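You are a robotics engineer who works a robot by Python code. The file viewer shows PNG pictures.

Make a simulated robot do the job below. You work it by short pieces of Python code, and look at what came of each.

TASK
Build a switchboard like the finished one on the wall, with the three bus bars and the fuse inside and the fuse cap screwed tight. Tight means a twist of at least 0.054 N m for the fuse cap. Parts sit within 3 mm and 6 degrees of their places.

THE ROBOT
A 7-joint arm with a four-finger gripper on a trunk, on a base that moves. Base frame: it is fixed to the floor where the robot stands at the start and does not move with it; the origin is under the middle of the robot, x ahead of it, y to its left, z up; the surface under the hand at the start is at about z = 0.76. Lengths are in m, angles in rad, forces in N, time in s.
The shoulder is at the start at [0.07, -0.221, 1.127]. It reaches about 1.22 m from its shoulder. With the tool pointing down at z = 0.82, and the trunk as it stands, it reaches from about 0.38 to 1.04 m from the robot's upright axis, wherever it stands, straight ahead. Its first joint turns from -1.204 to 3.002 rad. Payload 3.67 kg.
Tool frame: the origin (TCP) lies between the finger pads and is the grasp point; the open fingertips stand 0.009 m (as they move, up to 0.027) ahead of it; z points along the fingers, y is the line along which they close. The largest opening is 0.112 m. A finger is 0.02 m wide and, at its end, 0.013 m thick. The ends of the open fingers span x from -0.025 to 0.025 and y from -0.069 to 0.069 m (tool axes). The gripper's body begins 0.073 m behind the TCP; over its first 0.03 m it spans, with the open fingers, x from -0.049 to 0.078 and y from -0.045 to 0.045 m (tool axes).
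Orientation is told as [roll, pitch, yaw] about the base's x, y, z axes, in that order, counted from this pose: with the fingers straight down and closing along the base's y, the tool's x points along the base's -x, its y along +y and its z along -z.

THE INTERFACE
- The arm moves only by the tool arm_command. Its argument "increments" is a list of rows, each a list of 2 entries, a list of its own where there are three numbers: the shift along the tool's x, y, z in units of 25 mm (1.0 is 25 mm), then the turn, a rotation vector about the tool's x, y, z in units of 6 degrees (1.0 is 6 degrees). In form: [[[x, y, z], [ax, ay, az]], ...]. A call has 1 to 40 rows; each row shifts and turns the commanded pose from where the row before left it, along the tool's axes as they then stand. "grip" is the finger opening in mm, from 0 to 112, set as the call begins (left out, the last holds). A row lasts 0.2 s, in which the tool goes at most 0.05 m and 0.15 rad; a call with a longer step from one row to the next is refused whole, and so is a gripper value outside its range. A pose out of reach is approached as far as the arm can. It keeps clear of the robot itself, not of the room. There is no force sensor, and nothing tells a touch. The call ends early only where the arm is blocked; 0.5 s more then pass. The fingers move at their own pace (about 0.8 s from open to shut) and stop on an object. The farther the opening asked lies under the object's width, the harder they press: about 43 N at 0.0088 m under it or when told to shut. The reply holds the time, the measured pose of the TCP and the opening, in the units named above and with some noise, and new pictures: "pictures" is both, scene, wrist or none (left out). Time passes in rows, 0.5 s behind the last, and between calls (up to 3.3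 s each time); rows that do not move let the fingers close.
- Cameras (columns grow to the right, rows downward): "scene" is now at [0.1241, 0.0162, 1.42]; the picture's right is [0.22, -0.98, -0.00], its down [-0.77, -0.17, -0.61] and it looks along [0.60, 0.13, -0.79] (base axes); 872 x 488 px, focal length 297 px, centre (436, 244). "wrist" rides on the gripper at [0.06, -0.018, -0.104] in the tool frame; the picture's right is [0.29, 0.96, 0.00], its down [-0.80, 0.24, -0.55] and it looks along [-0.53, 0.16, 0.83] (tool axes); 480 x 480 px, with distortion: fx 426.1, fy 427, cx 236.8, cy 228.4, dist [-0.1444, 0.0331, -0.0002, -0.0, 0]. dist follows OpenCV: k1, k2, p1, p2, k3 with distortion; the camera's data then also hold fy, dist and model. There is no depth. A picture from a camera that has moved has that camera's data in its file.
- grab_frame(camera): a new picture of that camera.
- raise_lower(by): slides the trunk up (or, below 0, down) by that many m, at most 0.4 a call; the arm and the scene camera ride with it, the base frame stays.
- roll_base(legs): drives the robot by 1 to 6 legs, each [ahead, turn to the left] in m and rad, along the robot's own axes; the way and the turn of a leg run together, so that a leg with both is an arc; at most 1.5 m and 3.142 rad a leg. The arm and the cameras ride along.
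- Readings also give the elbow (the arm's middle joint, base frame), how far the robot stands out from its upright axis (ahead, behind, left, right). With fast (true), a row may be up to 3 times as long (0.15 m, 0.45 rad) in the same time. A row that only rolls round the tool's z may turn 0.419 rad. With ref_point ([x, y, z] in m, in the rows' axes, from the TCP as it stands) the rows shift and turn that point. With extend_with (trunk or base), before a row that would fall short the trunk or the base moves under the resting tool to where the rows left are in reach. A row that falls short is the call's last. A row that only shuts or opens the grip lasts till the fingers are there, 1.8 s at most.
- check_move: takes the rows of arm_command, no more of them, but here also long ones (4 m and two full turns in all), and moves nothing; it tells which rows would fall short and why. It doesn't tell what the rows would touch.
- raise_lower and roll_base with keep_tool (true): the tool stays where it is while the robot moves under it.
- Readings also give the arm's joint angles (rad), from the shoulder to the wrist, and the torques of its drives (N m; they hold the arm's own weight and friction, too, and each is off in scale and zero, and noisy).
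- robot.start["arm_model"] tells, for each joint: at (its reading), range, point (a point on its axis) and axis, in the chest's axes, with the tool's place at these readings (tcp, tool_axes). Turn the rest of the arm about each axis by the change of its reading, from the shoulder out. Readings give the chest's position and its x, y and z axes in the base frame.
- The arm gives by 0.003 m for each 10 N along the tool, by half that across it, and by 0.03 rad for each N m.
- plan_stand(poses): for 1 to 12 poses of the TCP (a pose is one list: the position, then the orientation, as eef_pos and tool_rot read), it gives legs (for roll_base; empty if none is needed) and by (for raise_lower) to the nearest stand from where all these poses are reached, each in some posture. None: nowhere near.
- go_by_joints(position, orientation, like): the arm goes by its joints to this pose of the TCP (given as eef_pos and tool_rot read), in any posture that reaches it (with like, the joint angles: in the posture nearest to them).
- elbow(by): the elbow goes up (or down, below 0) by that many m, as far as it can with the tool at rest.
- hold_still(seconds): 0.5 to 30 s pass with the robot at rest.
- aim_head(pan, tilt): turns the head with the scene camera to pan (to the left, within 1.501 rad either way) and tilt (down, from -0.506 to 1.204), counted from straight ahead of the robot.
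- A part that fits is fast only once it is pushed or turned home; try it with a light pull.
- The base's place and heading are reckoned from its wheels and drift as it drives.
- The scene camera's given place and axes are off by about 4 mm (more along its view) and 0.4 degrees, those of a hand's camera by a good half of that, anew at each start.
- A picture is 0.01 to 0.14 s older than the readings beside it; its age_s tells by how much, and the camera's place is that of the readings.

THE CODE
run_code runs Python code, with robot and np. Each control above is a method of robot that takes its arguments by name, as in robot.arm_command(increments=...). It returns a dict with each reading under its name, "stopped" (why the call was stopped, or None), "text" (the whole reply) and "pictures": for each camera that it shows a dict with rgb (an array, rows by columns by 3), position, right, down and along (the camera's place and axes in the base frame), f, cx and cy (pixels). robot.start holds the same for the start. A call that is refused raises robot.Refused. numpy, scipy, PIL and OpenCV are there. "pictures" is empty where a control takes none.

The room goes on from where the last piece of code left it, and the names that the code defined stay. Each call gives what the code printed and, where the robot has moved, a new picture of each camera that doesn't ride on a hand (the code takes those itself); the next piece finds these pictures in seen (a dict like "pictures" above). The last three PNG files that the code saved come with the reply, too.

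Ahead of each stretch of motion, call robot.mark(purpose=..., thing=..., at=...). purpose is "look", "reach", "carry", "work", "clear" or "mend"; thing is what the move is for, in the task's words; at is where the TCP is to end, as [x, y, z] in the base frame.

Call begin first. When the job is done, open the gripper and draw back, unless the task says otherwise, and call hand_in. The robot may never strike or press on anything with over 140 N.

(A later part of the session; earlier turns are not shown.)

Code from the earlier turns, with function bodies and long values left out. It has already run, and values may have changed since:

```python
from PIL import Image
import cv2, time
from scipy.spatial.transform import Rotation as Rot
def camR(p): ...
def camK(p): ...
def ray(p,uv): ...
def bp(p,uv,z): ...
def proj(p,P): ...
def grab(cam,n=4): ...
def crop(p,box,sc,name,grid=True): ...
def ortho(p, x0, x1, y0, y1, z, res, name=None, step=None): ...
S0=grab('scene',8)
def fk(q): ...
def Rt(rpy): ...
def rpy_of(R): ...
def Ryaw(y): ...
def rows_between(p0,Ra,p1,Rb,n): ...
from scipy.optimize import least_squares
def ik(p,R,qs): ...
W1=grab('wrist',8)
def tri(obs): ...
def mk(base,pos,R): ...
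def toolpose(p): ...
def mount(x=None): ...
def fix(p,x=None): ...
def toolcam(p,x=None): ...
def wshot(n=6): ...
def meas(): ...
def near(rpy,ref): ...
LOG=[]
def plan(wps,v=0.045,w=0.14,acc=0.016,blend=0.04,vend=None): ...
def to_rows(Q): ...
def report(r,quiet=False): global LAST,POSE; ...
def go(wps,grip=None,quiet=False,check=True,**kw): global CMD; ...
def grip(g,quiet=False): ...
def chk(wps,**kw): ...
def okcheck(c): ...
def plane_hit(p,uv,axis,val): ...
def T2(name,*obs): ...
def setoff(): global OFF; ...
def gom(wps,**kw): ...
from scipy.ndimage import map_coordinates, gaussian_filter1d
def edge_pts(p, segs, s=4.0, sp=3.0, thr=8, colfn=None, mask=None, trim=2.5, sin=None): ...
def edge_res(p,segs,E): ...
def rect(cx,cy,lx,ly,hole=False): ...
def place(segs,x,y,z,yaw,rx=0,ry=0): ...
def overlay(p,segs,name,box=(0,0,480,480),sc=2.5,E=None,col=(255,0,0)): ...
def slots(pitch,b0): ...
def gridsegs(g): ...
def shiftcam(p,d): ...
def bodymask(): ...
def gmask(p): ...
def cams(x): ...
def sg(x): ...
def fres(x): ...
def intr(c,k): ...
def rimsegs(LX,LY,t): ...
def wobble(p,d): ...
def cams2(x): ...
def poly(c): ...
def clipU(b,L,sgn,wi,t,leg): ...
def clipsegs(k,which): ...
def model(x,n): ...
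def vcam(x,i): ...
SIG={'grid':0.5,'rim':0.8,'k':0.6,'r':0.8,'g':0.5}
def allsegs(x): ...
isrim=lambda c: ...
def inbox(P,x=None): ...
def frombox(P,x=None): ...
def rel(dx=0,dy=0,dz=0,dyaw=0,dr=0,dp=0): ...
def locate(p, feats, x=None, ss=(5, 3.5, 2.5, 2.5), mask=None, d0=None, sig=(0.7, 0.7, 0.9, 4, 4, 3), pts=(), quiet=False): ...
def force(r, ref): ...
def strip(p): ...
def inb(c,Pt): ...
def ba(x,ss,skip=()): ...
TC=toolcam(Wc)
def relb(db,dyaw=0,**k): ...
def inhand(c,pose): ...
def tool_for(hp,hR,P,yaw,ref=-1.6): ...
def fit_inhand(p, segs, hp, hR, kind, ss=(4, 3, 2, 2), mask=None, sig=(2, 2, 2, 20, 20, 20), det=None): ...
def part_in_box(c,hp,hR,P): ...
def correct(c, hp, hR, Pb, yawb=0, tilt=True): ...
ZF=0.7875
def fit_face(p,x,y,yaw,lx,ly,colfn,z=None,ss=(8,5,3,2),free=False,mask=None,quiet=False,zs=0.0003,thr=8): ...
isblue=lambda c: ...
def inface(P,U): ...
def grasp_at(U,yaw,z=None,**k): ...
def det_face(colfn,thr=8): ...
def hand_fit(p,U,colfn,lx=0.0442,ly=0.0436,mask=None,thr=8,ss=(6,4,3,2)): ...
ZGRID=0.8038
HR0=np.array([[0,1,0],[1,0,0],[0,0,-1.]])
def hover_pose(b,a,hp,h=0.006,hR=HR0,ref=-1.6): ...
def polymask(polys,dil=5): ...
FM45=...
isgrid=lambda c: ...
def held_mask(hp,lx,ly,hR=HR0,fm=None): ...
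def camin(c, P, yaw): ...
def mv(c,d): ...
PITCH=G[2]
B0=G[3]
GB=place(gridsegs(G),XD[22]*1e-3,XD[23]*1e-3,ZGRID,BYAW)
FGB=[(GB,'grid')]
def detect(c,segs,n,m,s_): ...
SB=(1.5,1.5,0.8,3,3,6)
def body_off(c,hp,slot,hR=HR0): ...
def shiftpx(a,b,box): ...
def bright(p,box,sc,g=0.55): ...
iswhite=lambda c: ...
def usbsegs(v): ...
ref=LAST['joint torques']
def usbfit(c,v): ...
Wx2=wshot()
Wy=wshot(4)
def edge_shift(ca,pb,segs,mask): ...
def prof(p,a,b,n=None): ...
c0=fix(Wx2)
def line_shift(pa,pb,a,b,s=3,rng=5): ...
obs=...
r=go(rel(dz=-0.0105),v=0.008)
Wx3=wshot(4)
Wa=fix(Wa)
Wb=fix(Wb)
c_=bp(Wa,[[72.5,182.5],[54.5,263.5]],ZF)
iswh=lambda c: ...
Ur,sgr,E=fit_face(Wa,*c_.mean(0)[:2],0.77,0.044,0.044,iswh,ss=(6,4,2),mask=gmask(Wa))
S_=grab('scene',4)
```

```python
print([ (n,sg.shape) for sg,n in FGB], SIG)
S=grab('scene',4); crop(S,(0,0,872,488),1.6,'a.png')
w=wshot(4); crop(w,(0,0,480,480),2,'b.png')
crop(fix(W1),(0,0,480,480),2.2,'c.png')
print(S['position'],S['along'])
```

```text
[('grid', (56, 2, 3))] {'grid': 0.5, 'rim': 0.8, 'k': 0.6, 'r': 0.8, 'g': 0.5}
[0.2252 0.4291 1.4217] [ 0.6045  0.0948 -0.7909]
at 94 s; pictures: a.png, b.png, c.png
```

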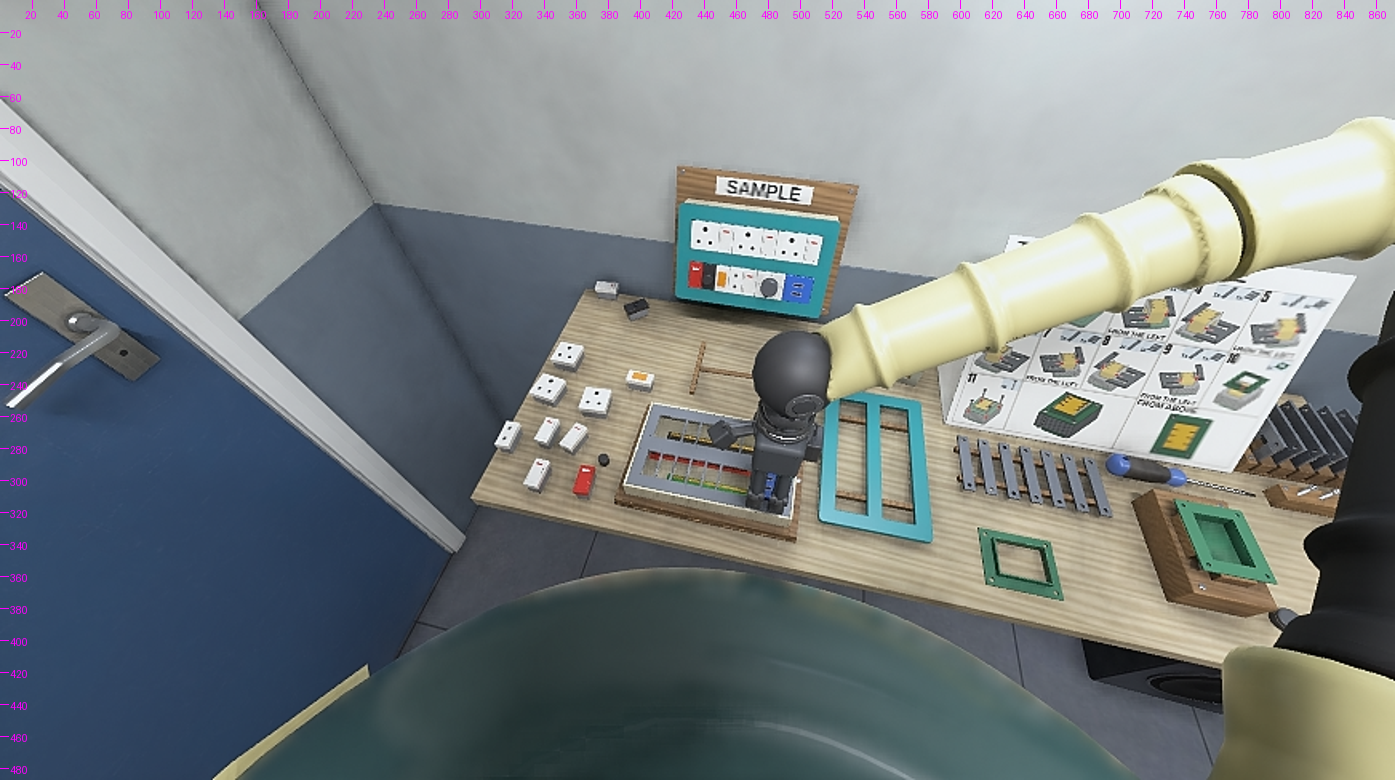

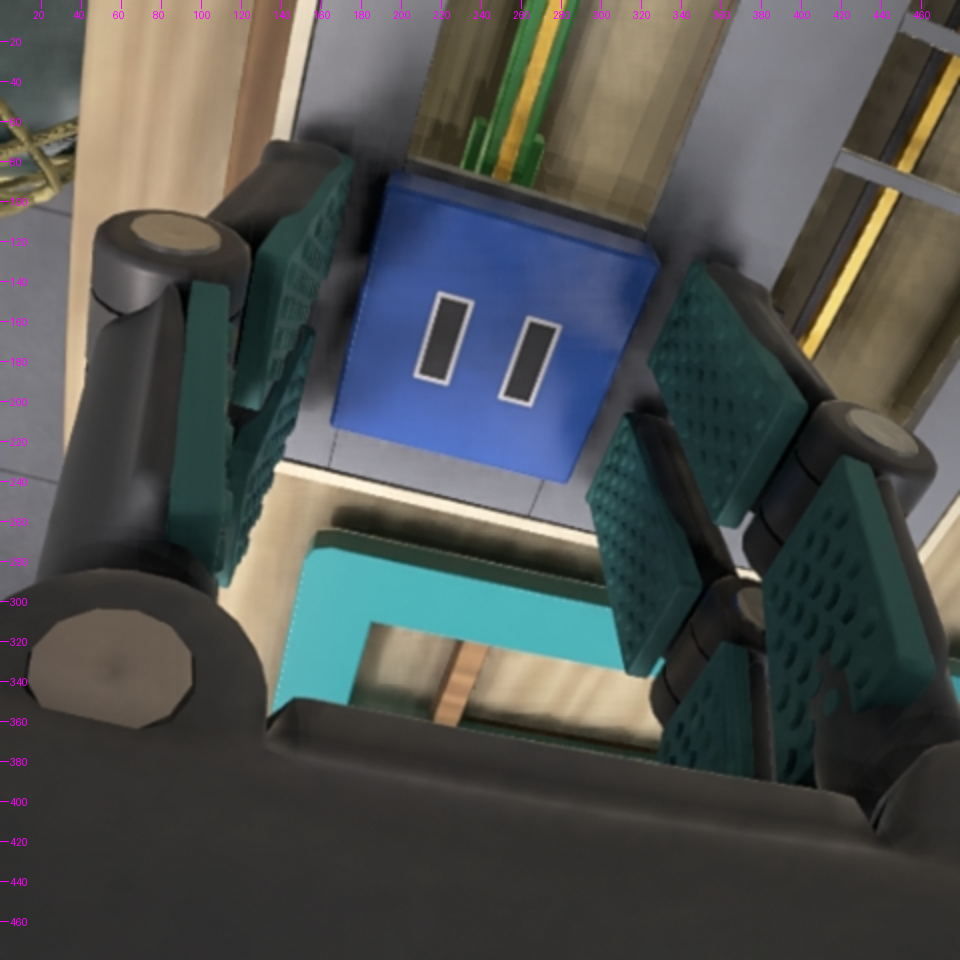

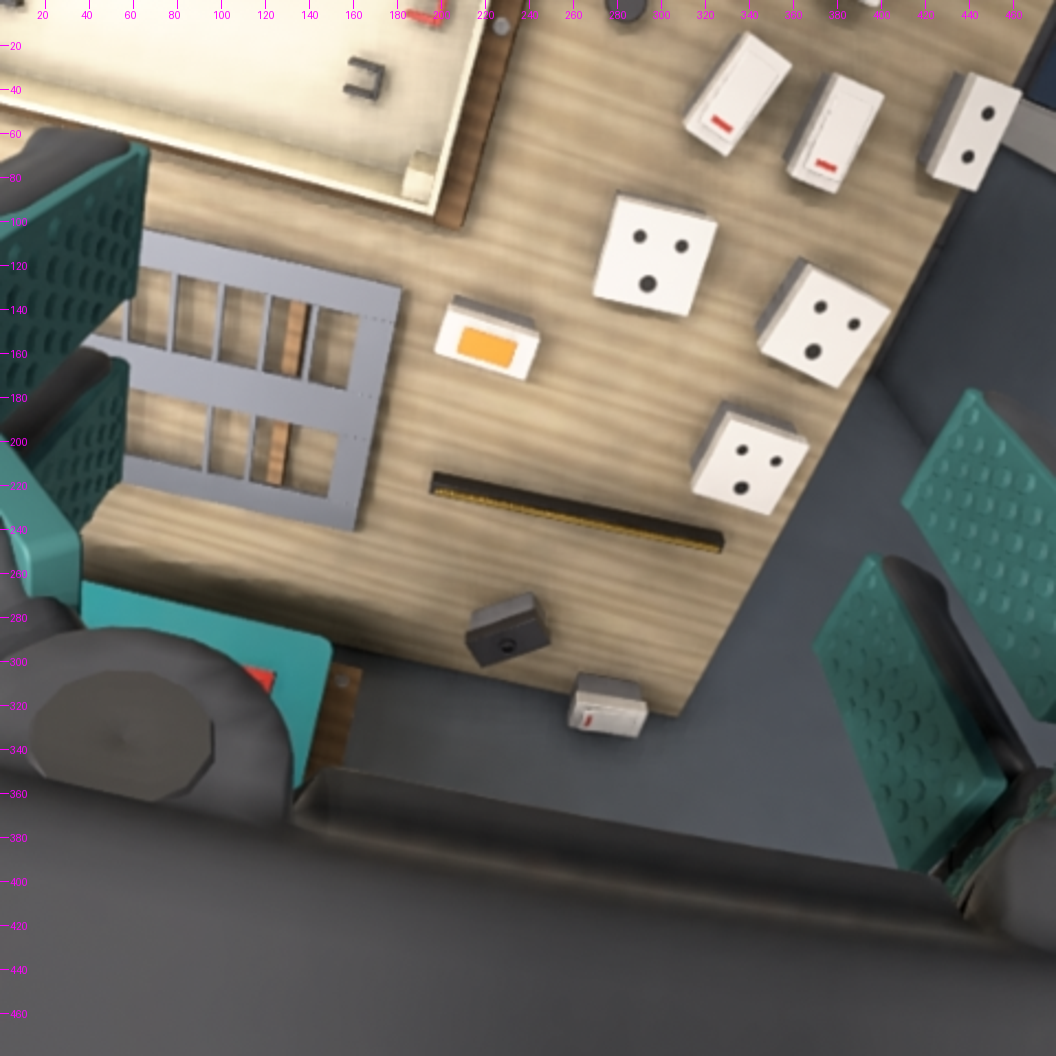

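```python
print(Ur)
for nm in ['Wa','Wb','W2','W3']:
    p=fix(globals()[nm]); print(nm,p['position'],proj(p,[0.4754,-0.4032,ZF]))
a=ortho(fix(Wa),0.44,0.51,-0.44,-0.37,ZF,0.0001,'a.png')
b=ortho(fix(Wb),0.44,0.51,-0.44,-0.37,ZF,0.0001,'b.png')
S=grab('scene',16); crop(S,(420,120,530,205),10,'c.png')
```

```text
[ 0.4754 -0.4032  0.7879  0.7767  0.044   0.044 ]
Wa [ 0.5211 -0.236   0.9965] [ 61.4165 225.9537]
Wb [ 0.5272 -0.3063  0.8944] [-22.774  226.4998]
W2 [0.7934 0.7471 0.972 ] [-68.0531 599.4427]
W3 [0.7973 0.7449 0.8933] [-102.9527  665.0683]
at 94 s; pictures: a.png, b.png, c.png
```

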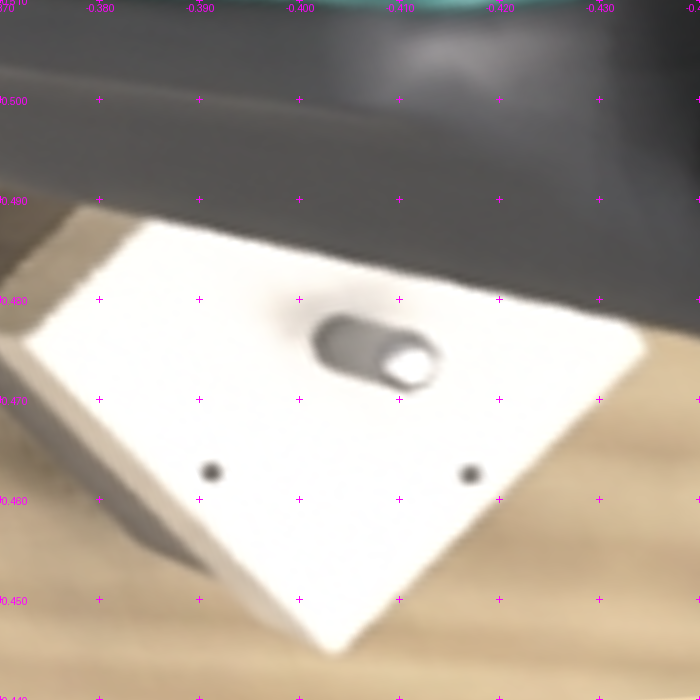

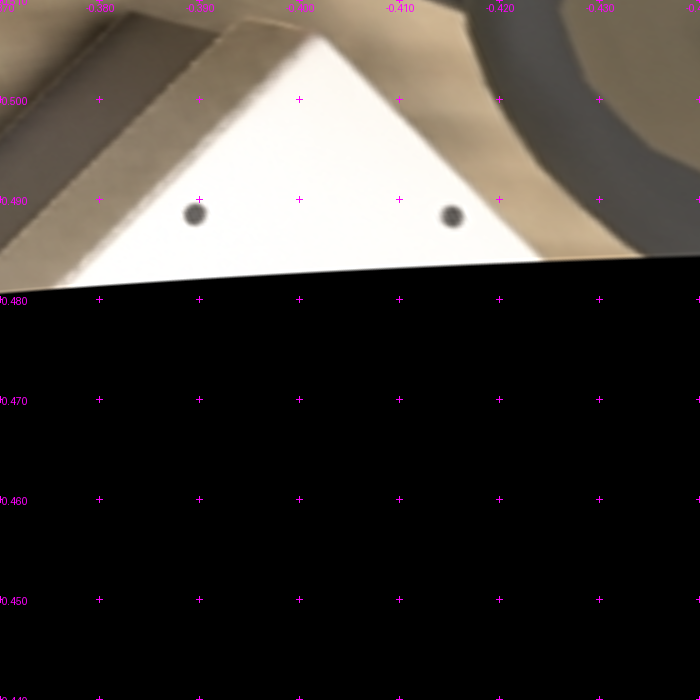

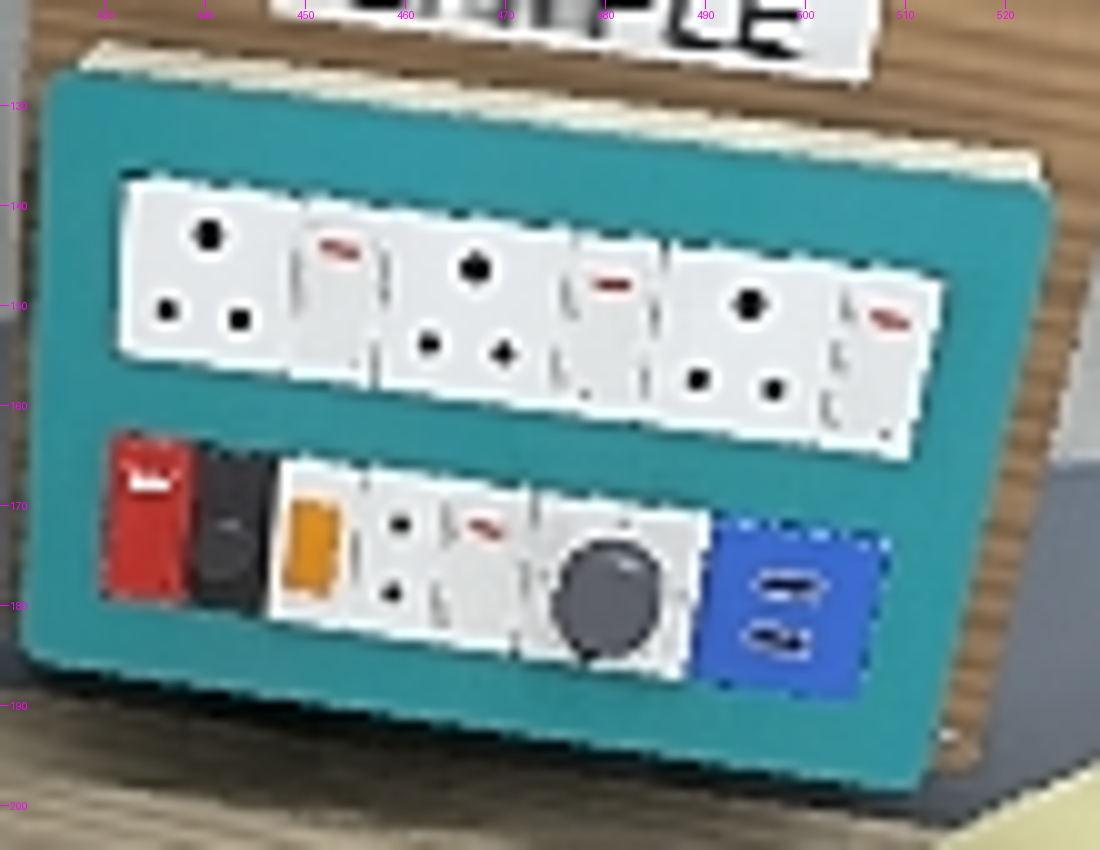

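```python
crop(fix(Wa),(0,0,480,480),2,'a.png'); crop(fix(Wb),(0,0,480,480),2,'b.png')
ortho(S0,0.38,0.80,-0.60,-0.10,0.78,0.0005,'c.png')
print(S0['position'])
```

```text
[0.1241 0.0162 1.42  ]
at 94 s; pictures: a.png, b.png, c.png
```

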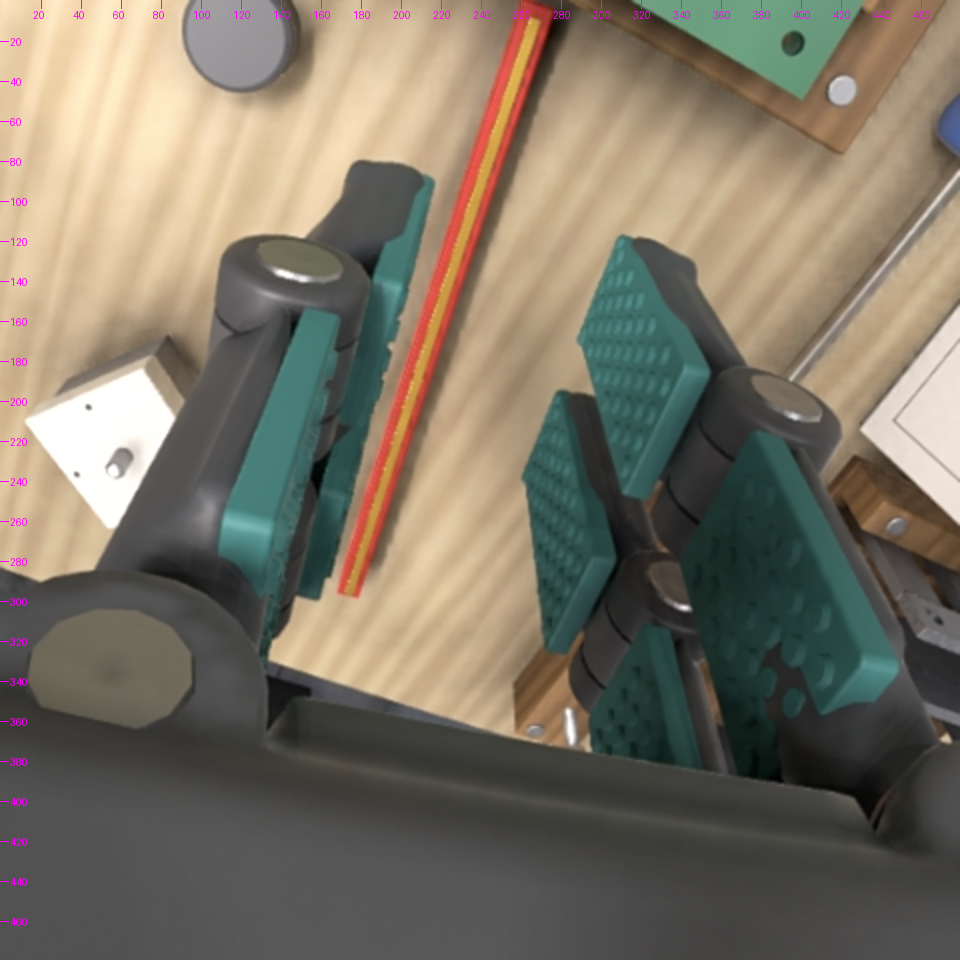

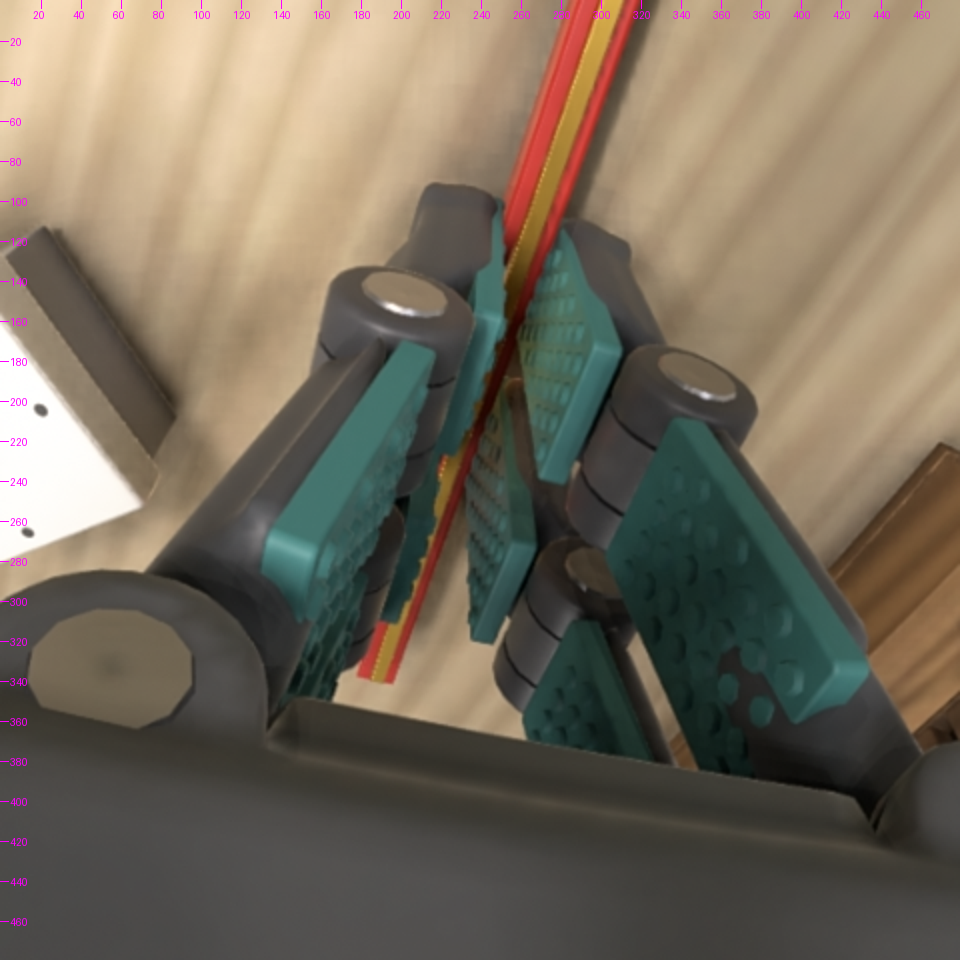

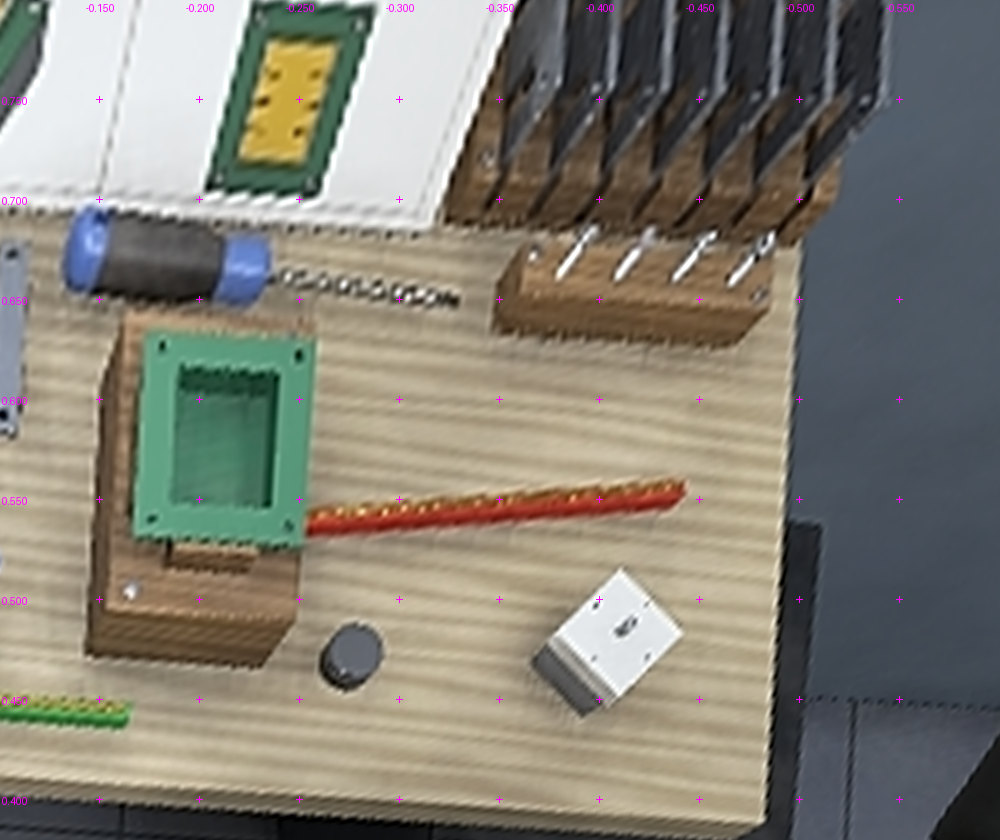

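```python
pa,pb=fix(Wa),fix(Wb)
Image.fromarray(np.hstack([bright(pb,(0,100,100,290),6,0.8),np.zeros((1140,10,3),np.uint8)])).save('c.png')
crop(pb,(0,100,110,290),6,'a.png'); crop(pa,(0,155,110,275),9,'b.png')
print(bp(pb,[(22.5,113),(87.5,206)],0.7605))
```

```text
[[ 0.4759 -0.3734  0.7605]
 [ 0.504  -0.4016  0.7605]]
at 94 s; pictures: c.png, a.png, b.png
```

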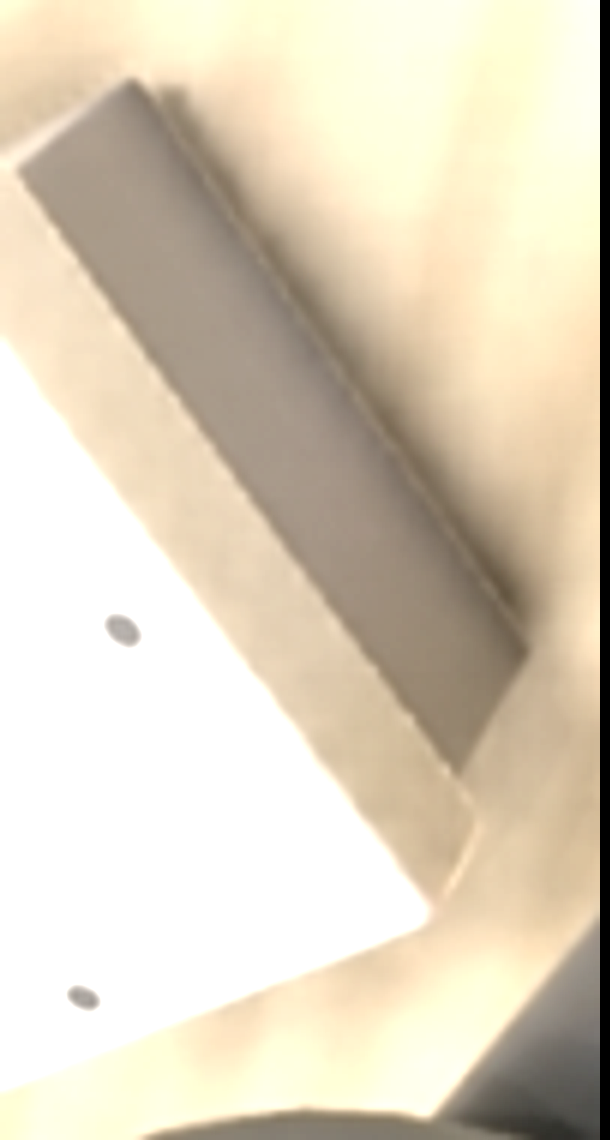

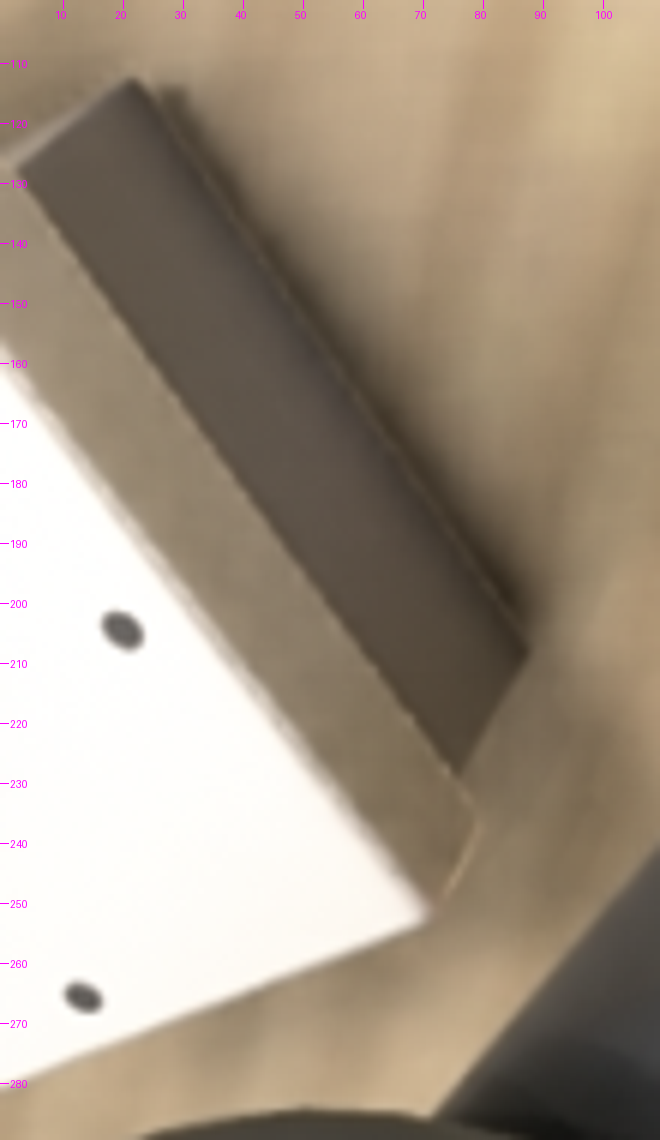

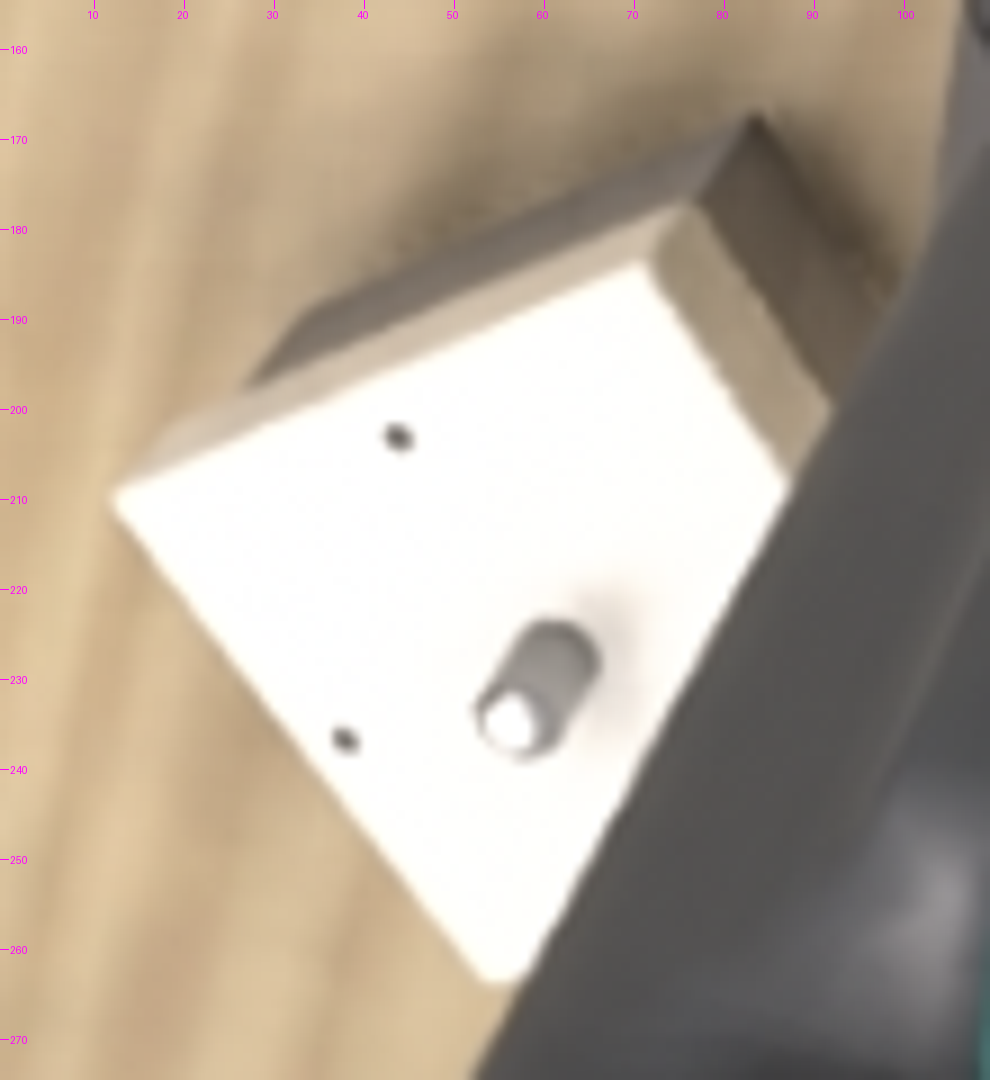

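```python
ZG=0.8089
yw=-np.pi/2+0.7767-np.pi/2
robot.mark(purpose='reach',thing='regulator',at=[0.4754,-0.4032,ZG])
wps=[rel(dz=0.06),[0.585,0.15,0.90,0,0,-1.85],[0.49,-0.33,0.895,0,0,yw],[0.4754-.001,-0.4032-.001,0.845,0,0,yw]]
r=go(wps,blend=[0.035,0.1,0.05])
w=wshot(6); R1=w
v,sg,E=fit_face(w,0.4754,-0.4032,0.7767-np.pi/2,0.0445,0.044,iswh,free=True)
overlay(w,sg,'a.png',E=E,sc=2)
```

```text
t 99.6 stop None pose [ 0.4771 -0.4015  0.848  -0.0003  0.0052 -2.3691] err mm/mrad [ 2.7  2.7  3.  -0.3  5.2 -4.2] open 0.0557 
   q [2.286, 1.958, 1.009, 1.84, 1.342, 1.742, -0.904] tq [4.92, -31.0, 13.09, 3.53, 0.03, 0.0, 0.38] elb [0.0119, -0.2899, 1.0035] chest z 1.1306
face [ 475.9 -401.9  787.5 -789.7   44.3   43.8] [32 32 37 33] 0.17
at 100 s; pictures: scene, a.png
```

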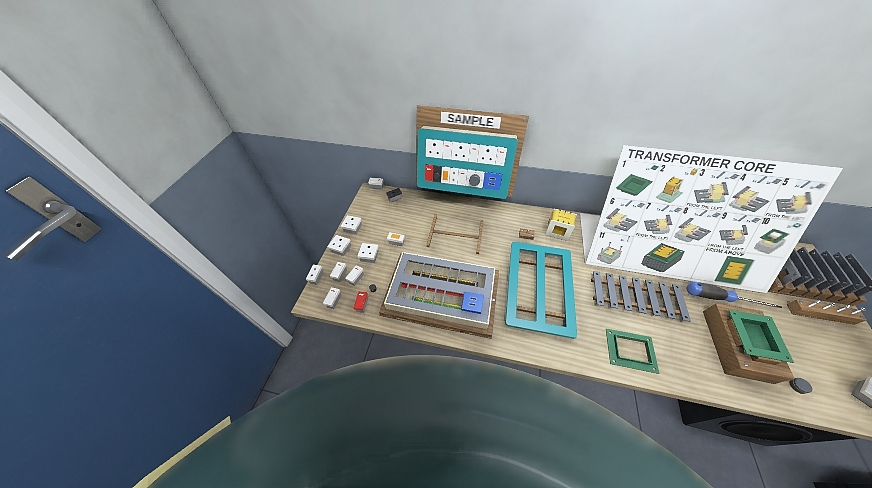

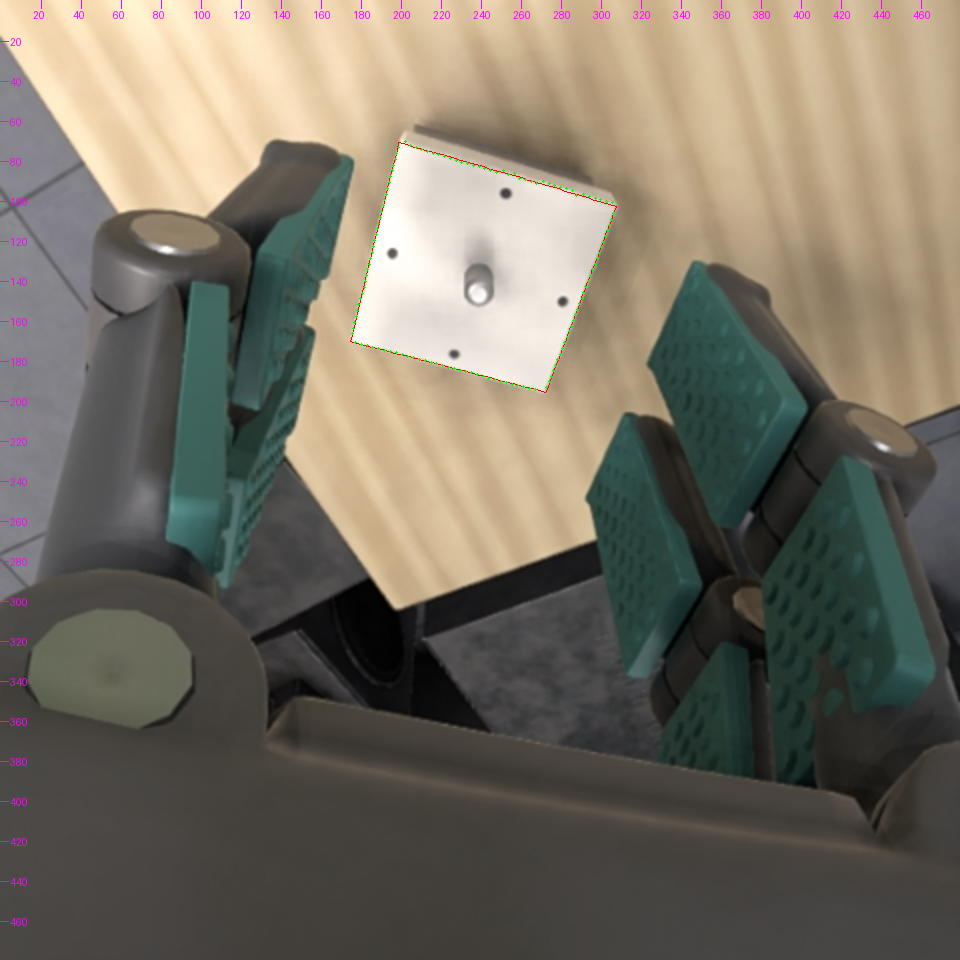

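```python
S2=grab('scene',16)
Ur=v.copy()
r=grasp_at(Ur,Ur[3]-np.pi/2)
w=wshot(6); R2=w
hp,hR,c=hand_fit(w,Ur,iswh,0.0443,0.0438,mask=FM45)
print(hp*1e3, Rot.from_matrix(HR0.T@hR).as_rotvec()*1e3)
overlay(c,rect(0,0,0.0443,0.0438),'a.png',E=c['E'],sc=2)
```

```text
t 101.0 stop None pose [ 0.4758 -0.4029  0.8076 -0.0016  0.0063 -2.3596] err mm/mrad [ 2.6  1.8  1.7 -1.6  6.3 -3.2] open 0.0557 
   q [2.274, 1.965, 0.942, 1.812, 1.326, 1.662, -0.93] tq [3.87, -29.66, 13.88, 3.79, -0.13, 0.07, 0.41] elb [0.0084, -0.2886, 1.0022] chest z 1.1314
t 102.6 stop None pose [ 0.4747 -0.4025  0.8081  0.0023  0.0063 -2.3605] err mm/mrad [ 1.5  2.1  2.2  2.3  6.3 -4.1] open 0.0447 
   q [2.274, 1.967, 0.944, 1.815, 1.323, 1.662, -0.929] tq [4.62, -29.89, 13.7, 3.83, -0.09, -0.1, 0.36] elb [0.0052, -0.287, 1.0013] chest z 1.1308
in hand [  0.   -0.6   0.3  -0.7 -40.5  25.1] 81 0.27
[ 0.5404  0.0002 20.262 ] [ -0.6803 -40.5114  25.0852]
at 103 s; pictures: scene, a.png
```

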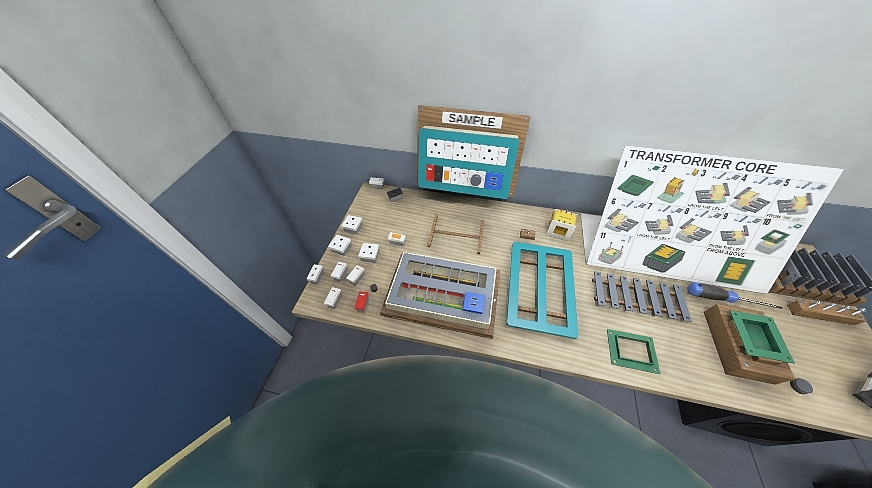

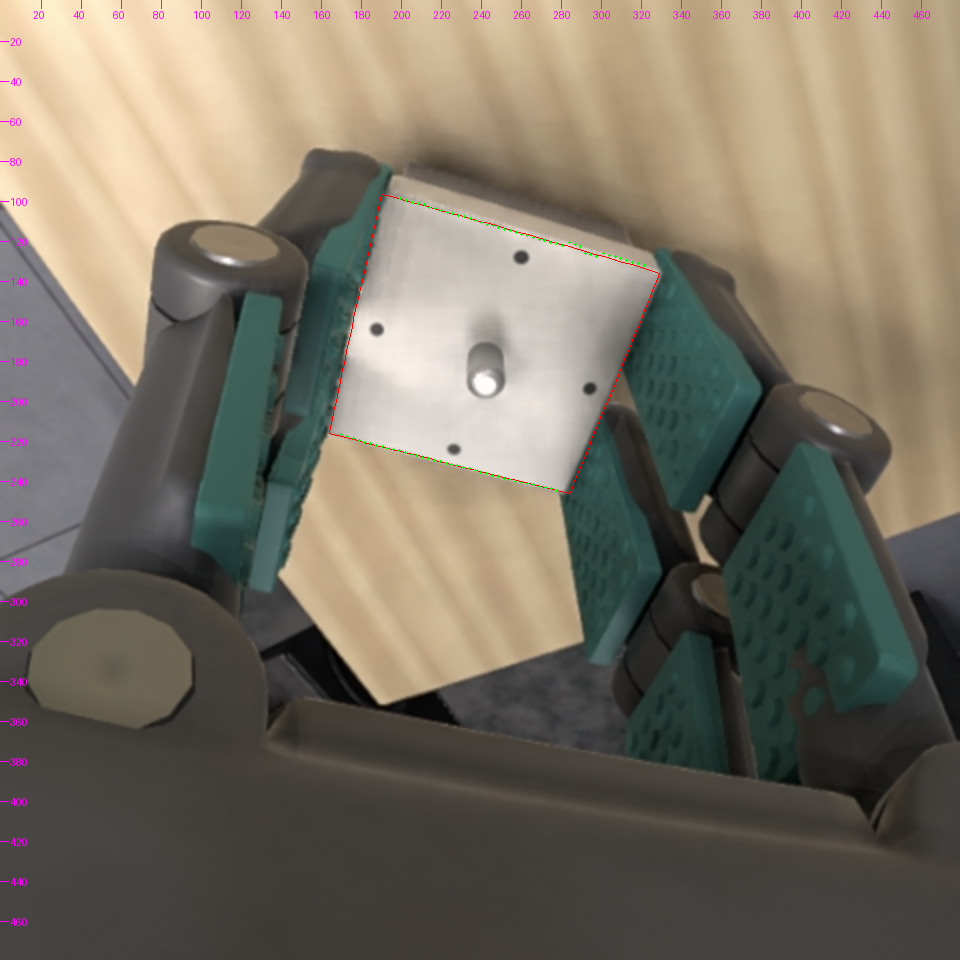

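```python
print([l[4] for l in LOG[-25:]])
print([robot.grab_frame(camera='wrist').get('opening') for i in range(5)])
def blob(p,uv,r=6,dark=True,ch=None):
    a=p['rgb'].astype(float); a=a.mean(2) if ch is None else ch(a); u,v=uv
    for it in range(3):
        u0,v0=int(round(u)),int(round(v)); Y,X=np.mgrid[v0-r:v0+r+1,u0-r:u0+r+1]; s=a[Y,X]; d=np.hypot(X-u,Y-v)
        bg=np.median(s[(d>r-1.5)&(d<=r+.5)]); wgt=(bg-s) if dark else (s-bg); wgt=np.where(d<r-0.5,wgt,0); wgt=np.clip(wgt/wgt.max(),0,1); wgt=np.clip((wgt-0.2)/0.6,0,1)
        u,v=(wgt*X).sum()/wgt.sum(),(wgt*Y).sum()/wgt.sum()
    return np.array([u,v])
d1=np.array([blob(R1,x,5) for x in [(252,96),(195,126),(226,176),(280,150)]]); d2=np.array([blob(R2,x,6) for x in [(259.5,127.5),(187.5,164),(226,224),(294,193.5)]])
Rz=Rot.from_euler('z',Ur[3]).as_matrix(); L=(bp(R1,d1,ZF)-Ur[:3])@Rz; print(L*1e3)
def pts_inhand(Lp,uv,hp,hR=HR0,sig=(2,2,2,20,20,20)):
    f=lambda d:np.r_[((proj(TC,Lp@(hR@Rot.from_rotvec(d[3:]*1e-3).as_matrix()).T+hp+d[:3]*1e-3)-uv)/0.2).ravel(),d/sig]
    o=least_squares(f,np.zeros(6)); print('d',o.x.round(2),'res',(o.fun[:-6]*0.2).round(2)); return hp+o.x[:3]*1e-3,hR@Rot.from_rotvec(o.x[3:]*1e-3).as_matrix()
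hp,hR=pts_inhand(L,d2,np.array([0,0,0.021]),sig=(2,2,2,8,8,8)); print(hp*1e3)
print(inhand(R2,Ur))
```

```text
[0.0251, 0.0561, 0.0561, 0.0561, 0.045, 0.045, 0.045, 0.045, 0.045, 0.045, 0.045, 0.045, 0.0536, 0.0536, 0.045, 0.045, 0.045, 0.045, 0.045, 0.045, 0.045, 0.0557, 0.0557, 0.0557, 0.0447]
[None, None, None, None, None]
[[  0.378   18.1376   0.0027]
 [-18.0914  -0.0878   0.0027]
 [  0.1044 -18.5713   0.0027]
 [ 18.6027  -0.352    0.0027]]
d [ 0.75 -0.05 -1.27 -2.41 -1.7   1.77] res [ 0.06  0.   -0.05  0.03  0.05 -0.04 -0.06  0.01]
[ 0.753  -0.0507 19.7296]
(array([0.0011, 0.0003, 0.0206]), array([[-0.0001,  1.    ,  0.0063],
       [ 1.    ,  0.0001,  0.0023],
       [ 0.0023,  0.0063, -1.    ]]))
at 103 s; pictures: none, as the robot has not moved
```

```python
Ld=np.array([[0,18.5,.2],[-18.5,0,.2],[0,-18.5,.2],[18.5,0,.2]])*1e-3
hp,hR=pts_inhand(Ld,d2,np.array([0,0,0.021]),sig=(2,2,2,5,5,5)); print(hp*1e3)
hR=HR0
slot=(-B0,-1.5*PITCH)
H=hover_pose(*slot,hp,h=0.012); print(H)
o=np.array([0.0015,0.001,0.0015,0,0,0])
robot.mark(purpose='carry',thing='regulator',at=list(hover_pose(*slot,hp,h=-0.018)[:3]))
wps=[rel(dz=0.095),[0.59,0.15,0.915,0,0,-1.9],np.r_[H[:2],0.905,H[3:]]-o,H-o]
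r=go(wps,blend=[0.04,0.1,0.035],vend=(0.008,0.01))
w=wshot(6); R3=w
MOD=[(-B0,-3.5*PITCH,2)]
def modmask(c,mods=None):
    m=np.zeros((480,480),np.uint8)
    for b,a,n in (MOD if mods is None else mods):
        P=frombox([[b+sx*0.0228,a+sy*(n*PITCH/2+.0002),ZGRID+z] for sx in(-1,1) for sy in(-1,1) for z in(0,0.0095)])
        cc=(P-c['position'])@camR(c)
        if (np.hypot(cc[:,0],cc[:,1])/cc[:,2]).max()<1.3: cv2.fillConvexPoly(m,cv2.convexHull(proj(c,P).astype(np.int32)),1)
    return cv2.dilate(m,np.ones((7,7)))>0
m=held_mask(hp,0.045,0.0445)|modmask(w)
c=locate(w,FGB,ss=(8,6,4,3,2,2),mask=m,sig=SB); body_off(c,hp,slot)
overlay(c,GB,'a.png',E=c['E'][0],sc=2)
```

```text
d [ 0.07  0.35 -0.12 -1.16 -1.66 -4.7 ] res [ 0.03  0.01 -0.11  0.05  0.11 -0.05 -0.03 -0.02]
[ 0.0657  0.3507 20.885 ]
[ 0.5432  0.4314  0.8637  0.      0.     -1.633 ]
t 108.3 stop None pose [ 0.5438  0.4327  0.863   0.0003  0.0004 -1.6318] err mm/mrad [2.1 2.2 0.8 0.3 0.4 1.2] open 0.0447 
   q [1.974, 0.372, 1.1, 2.349, 1.635, 1.089, 0.3] tq [35.84, 1.47, 9.39, -2.1, -0.08, -0.07, 0.39] elb [0.6062, 0.008, 1.3066] chest z 1.125
wobble [ 0.4  0.5 -0.  -4.7  1.2  1.2] [('grid', 319, 0.17)] tcp [0.544  0.4321 0.863 ] [-0.0006 -0.0044 -1.6306]
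body off mm [ 0.98  0.31 11.29] rot mrad [-4.4  0.6  2.4]
at 108 s; pictures: scene, a.png
```

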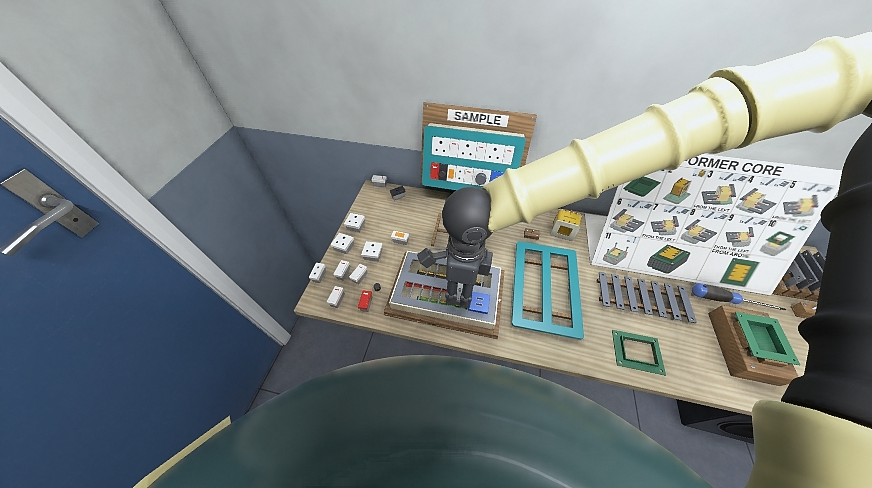

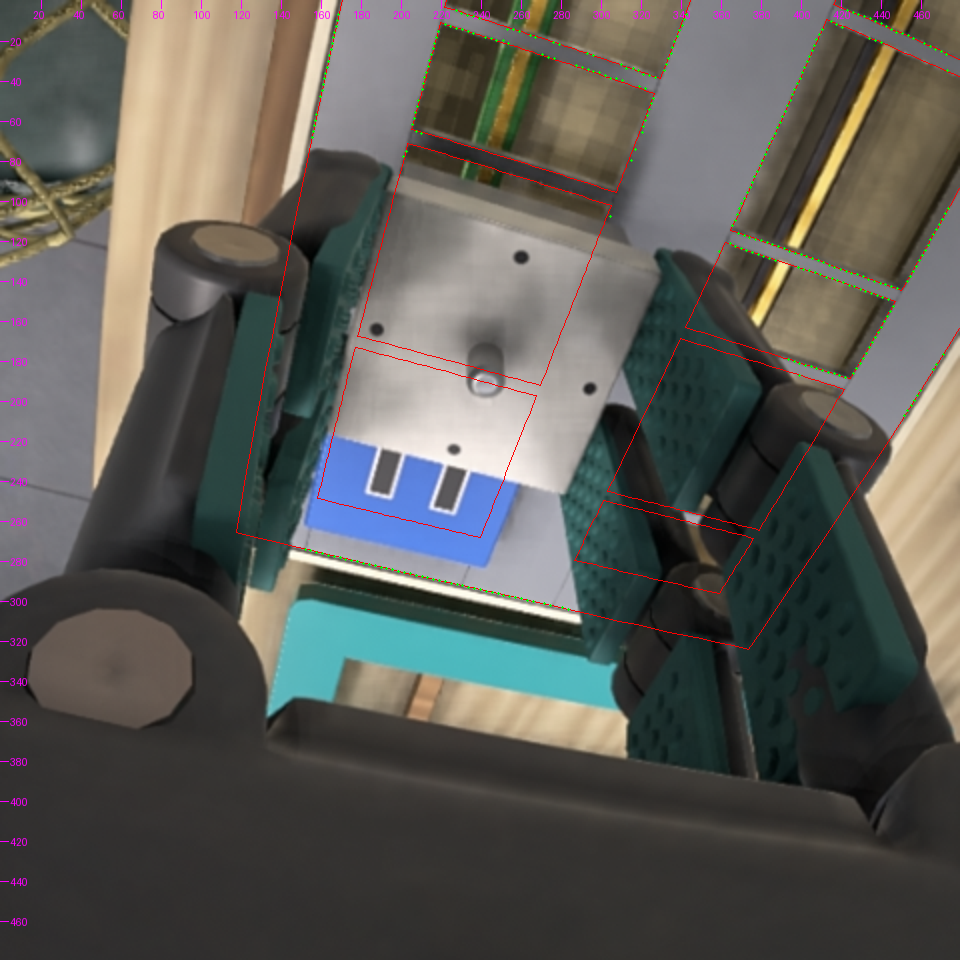

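```python
ref=np.array(LAST['joint torques'])
T1=correct(c,hp,HR0,[slot[0]+0.0001,slot[1],ZGRID+0.027+0.005],tilt=False); T2_=T1-[0,0,0.009,0,0,0]
r=go([T1,T2_],v=0.008,blend=0.002); print(force(r,ref))
w=wshot(6); R4=w
m=held_mask(hp,0.045,0.0445)|modmask(w)
c=locate(w,FGB,ss=(6,4,3,2,2),mask=m,sig=SB); body_off(c,hp,slot)
d3=np.array([blob(w,x,6) for x in d2]); print((d3-d2).round(2))
overlay(c,GB,'a.png',E=c['E'][0],sc=2)
```

```text
t 109.1 stop None pose [ 0.5423  0.43    0.8508  0.0023  0.0008 -1.6338] err mm/mrad [ 1.5 -0.1  3.9  2.3  0.8  1.6] open 0.0447 
   q [1.96, 0.363, 1.08, 2.347, 1.604, 1.079, 0.314] tq [33.18, -0.11, 8.02, -1.69, 0.07, -0.62, 0.44] elb [0.6122, 0.0138, 1.2985] chest z 1.1251
[ 1.04 -2.6   6.21  0.07 -0.04  0.05]
wobble [ 0.1  0.9 -1.2  0.5 -2.2  3.1] [('grid', 243, 0.18)] tcp [0.543  0.4309 0.8496] [ 0.0045  0.0014 -1.6307]
body off mm [ 0.3  -0.61 -2.04] rot mrad [ 1.4 -4.5  2.3]
[[ 0.01  0.05]
 [-0.05  0.05]
 [ 0.04  0.04]
 [-0.14 -0.03]]
at 109 s; pictures: scene, a.png
```

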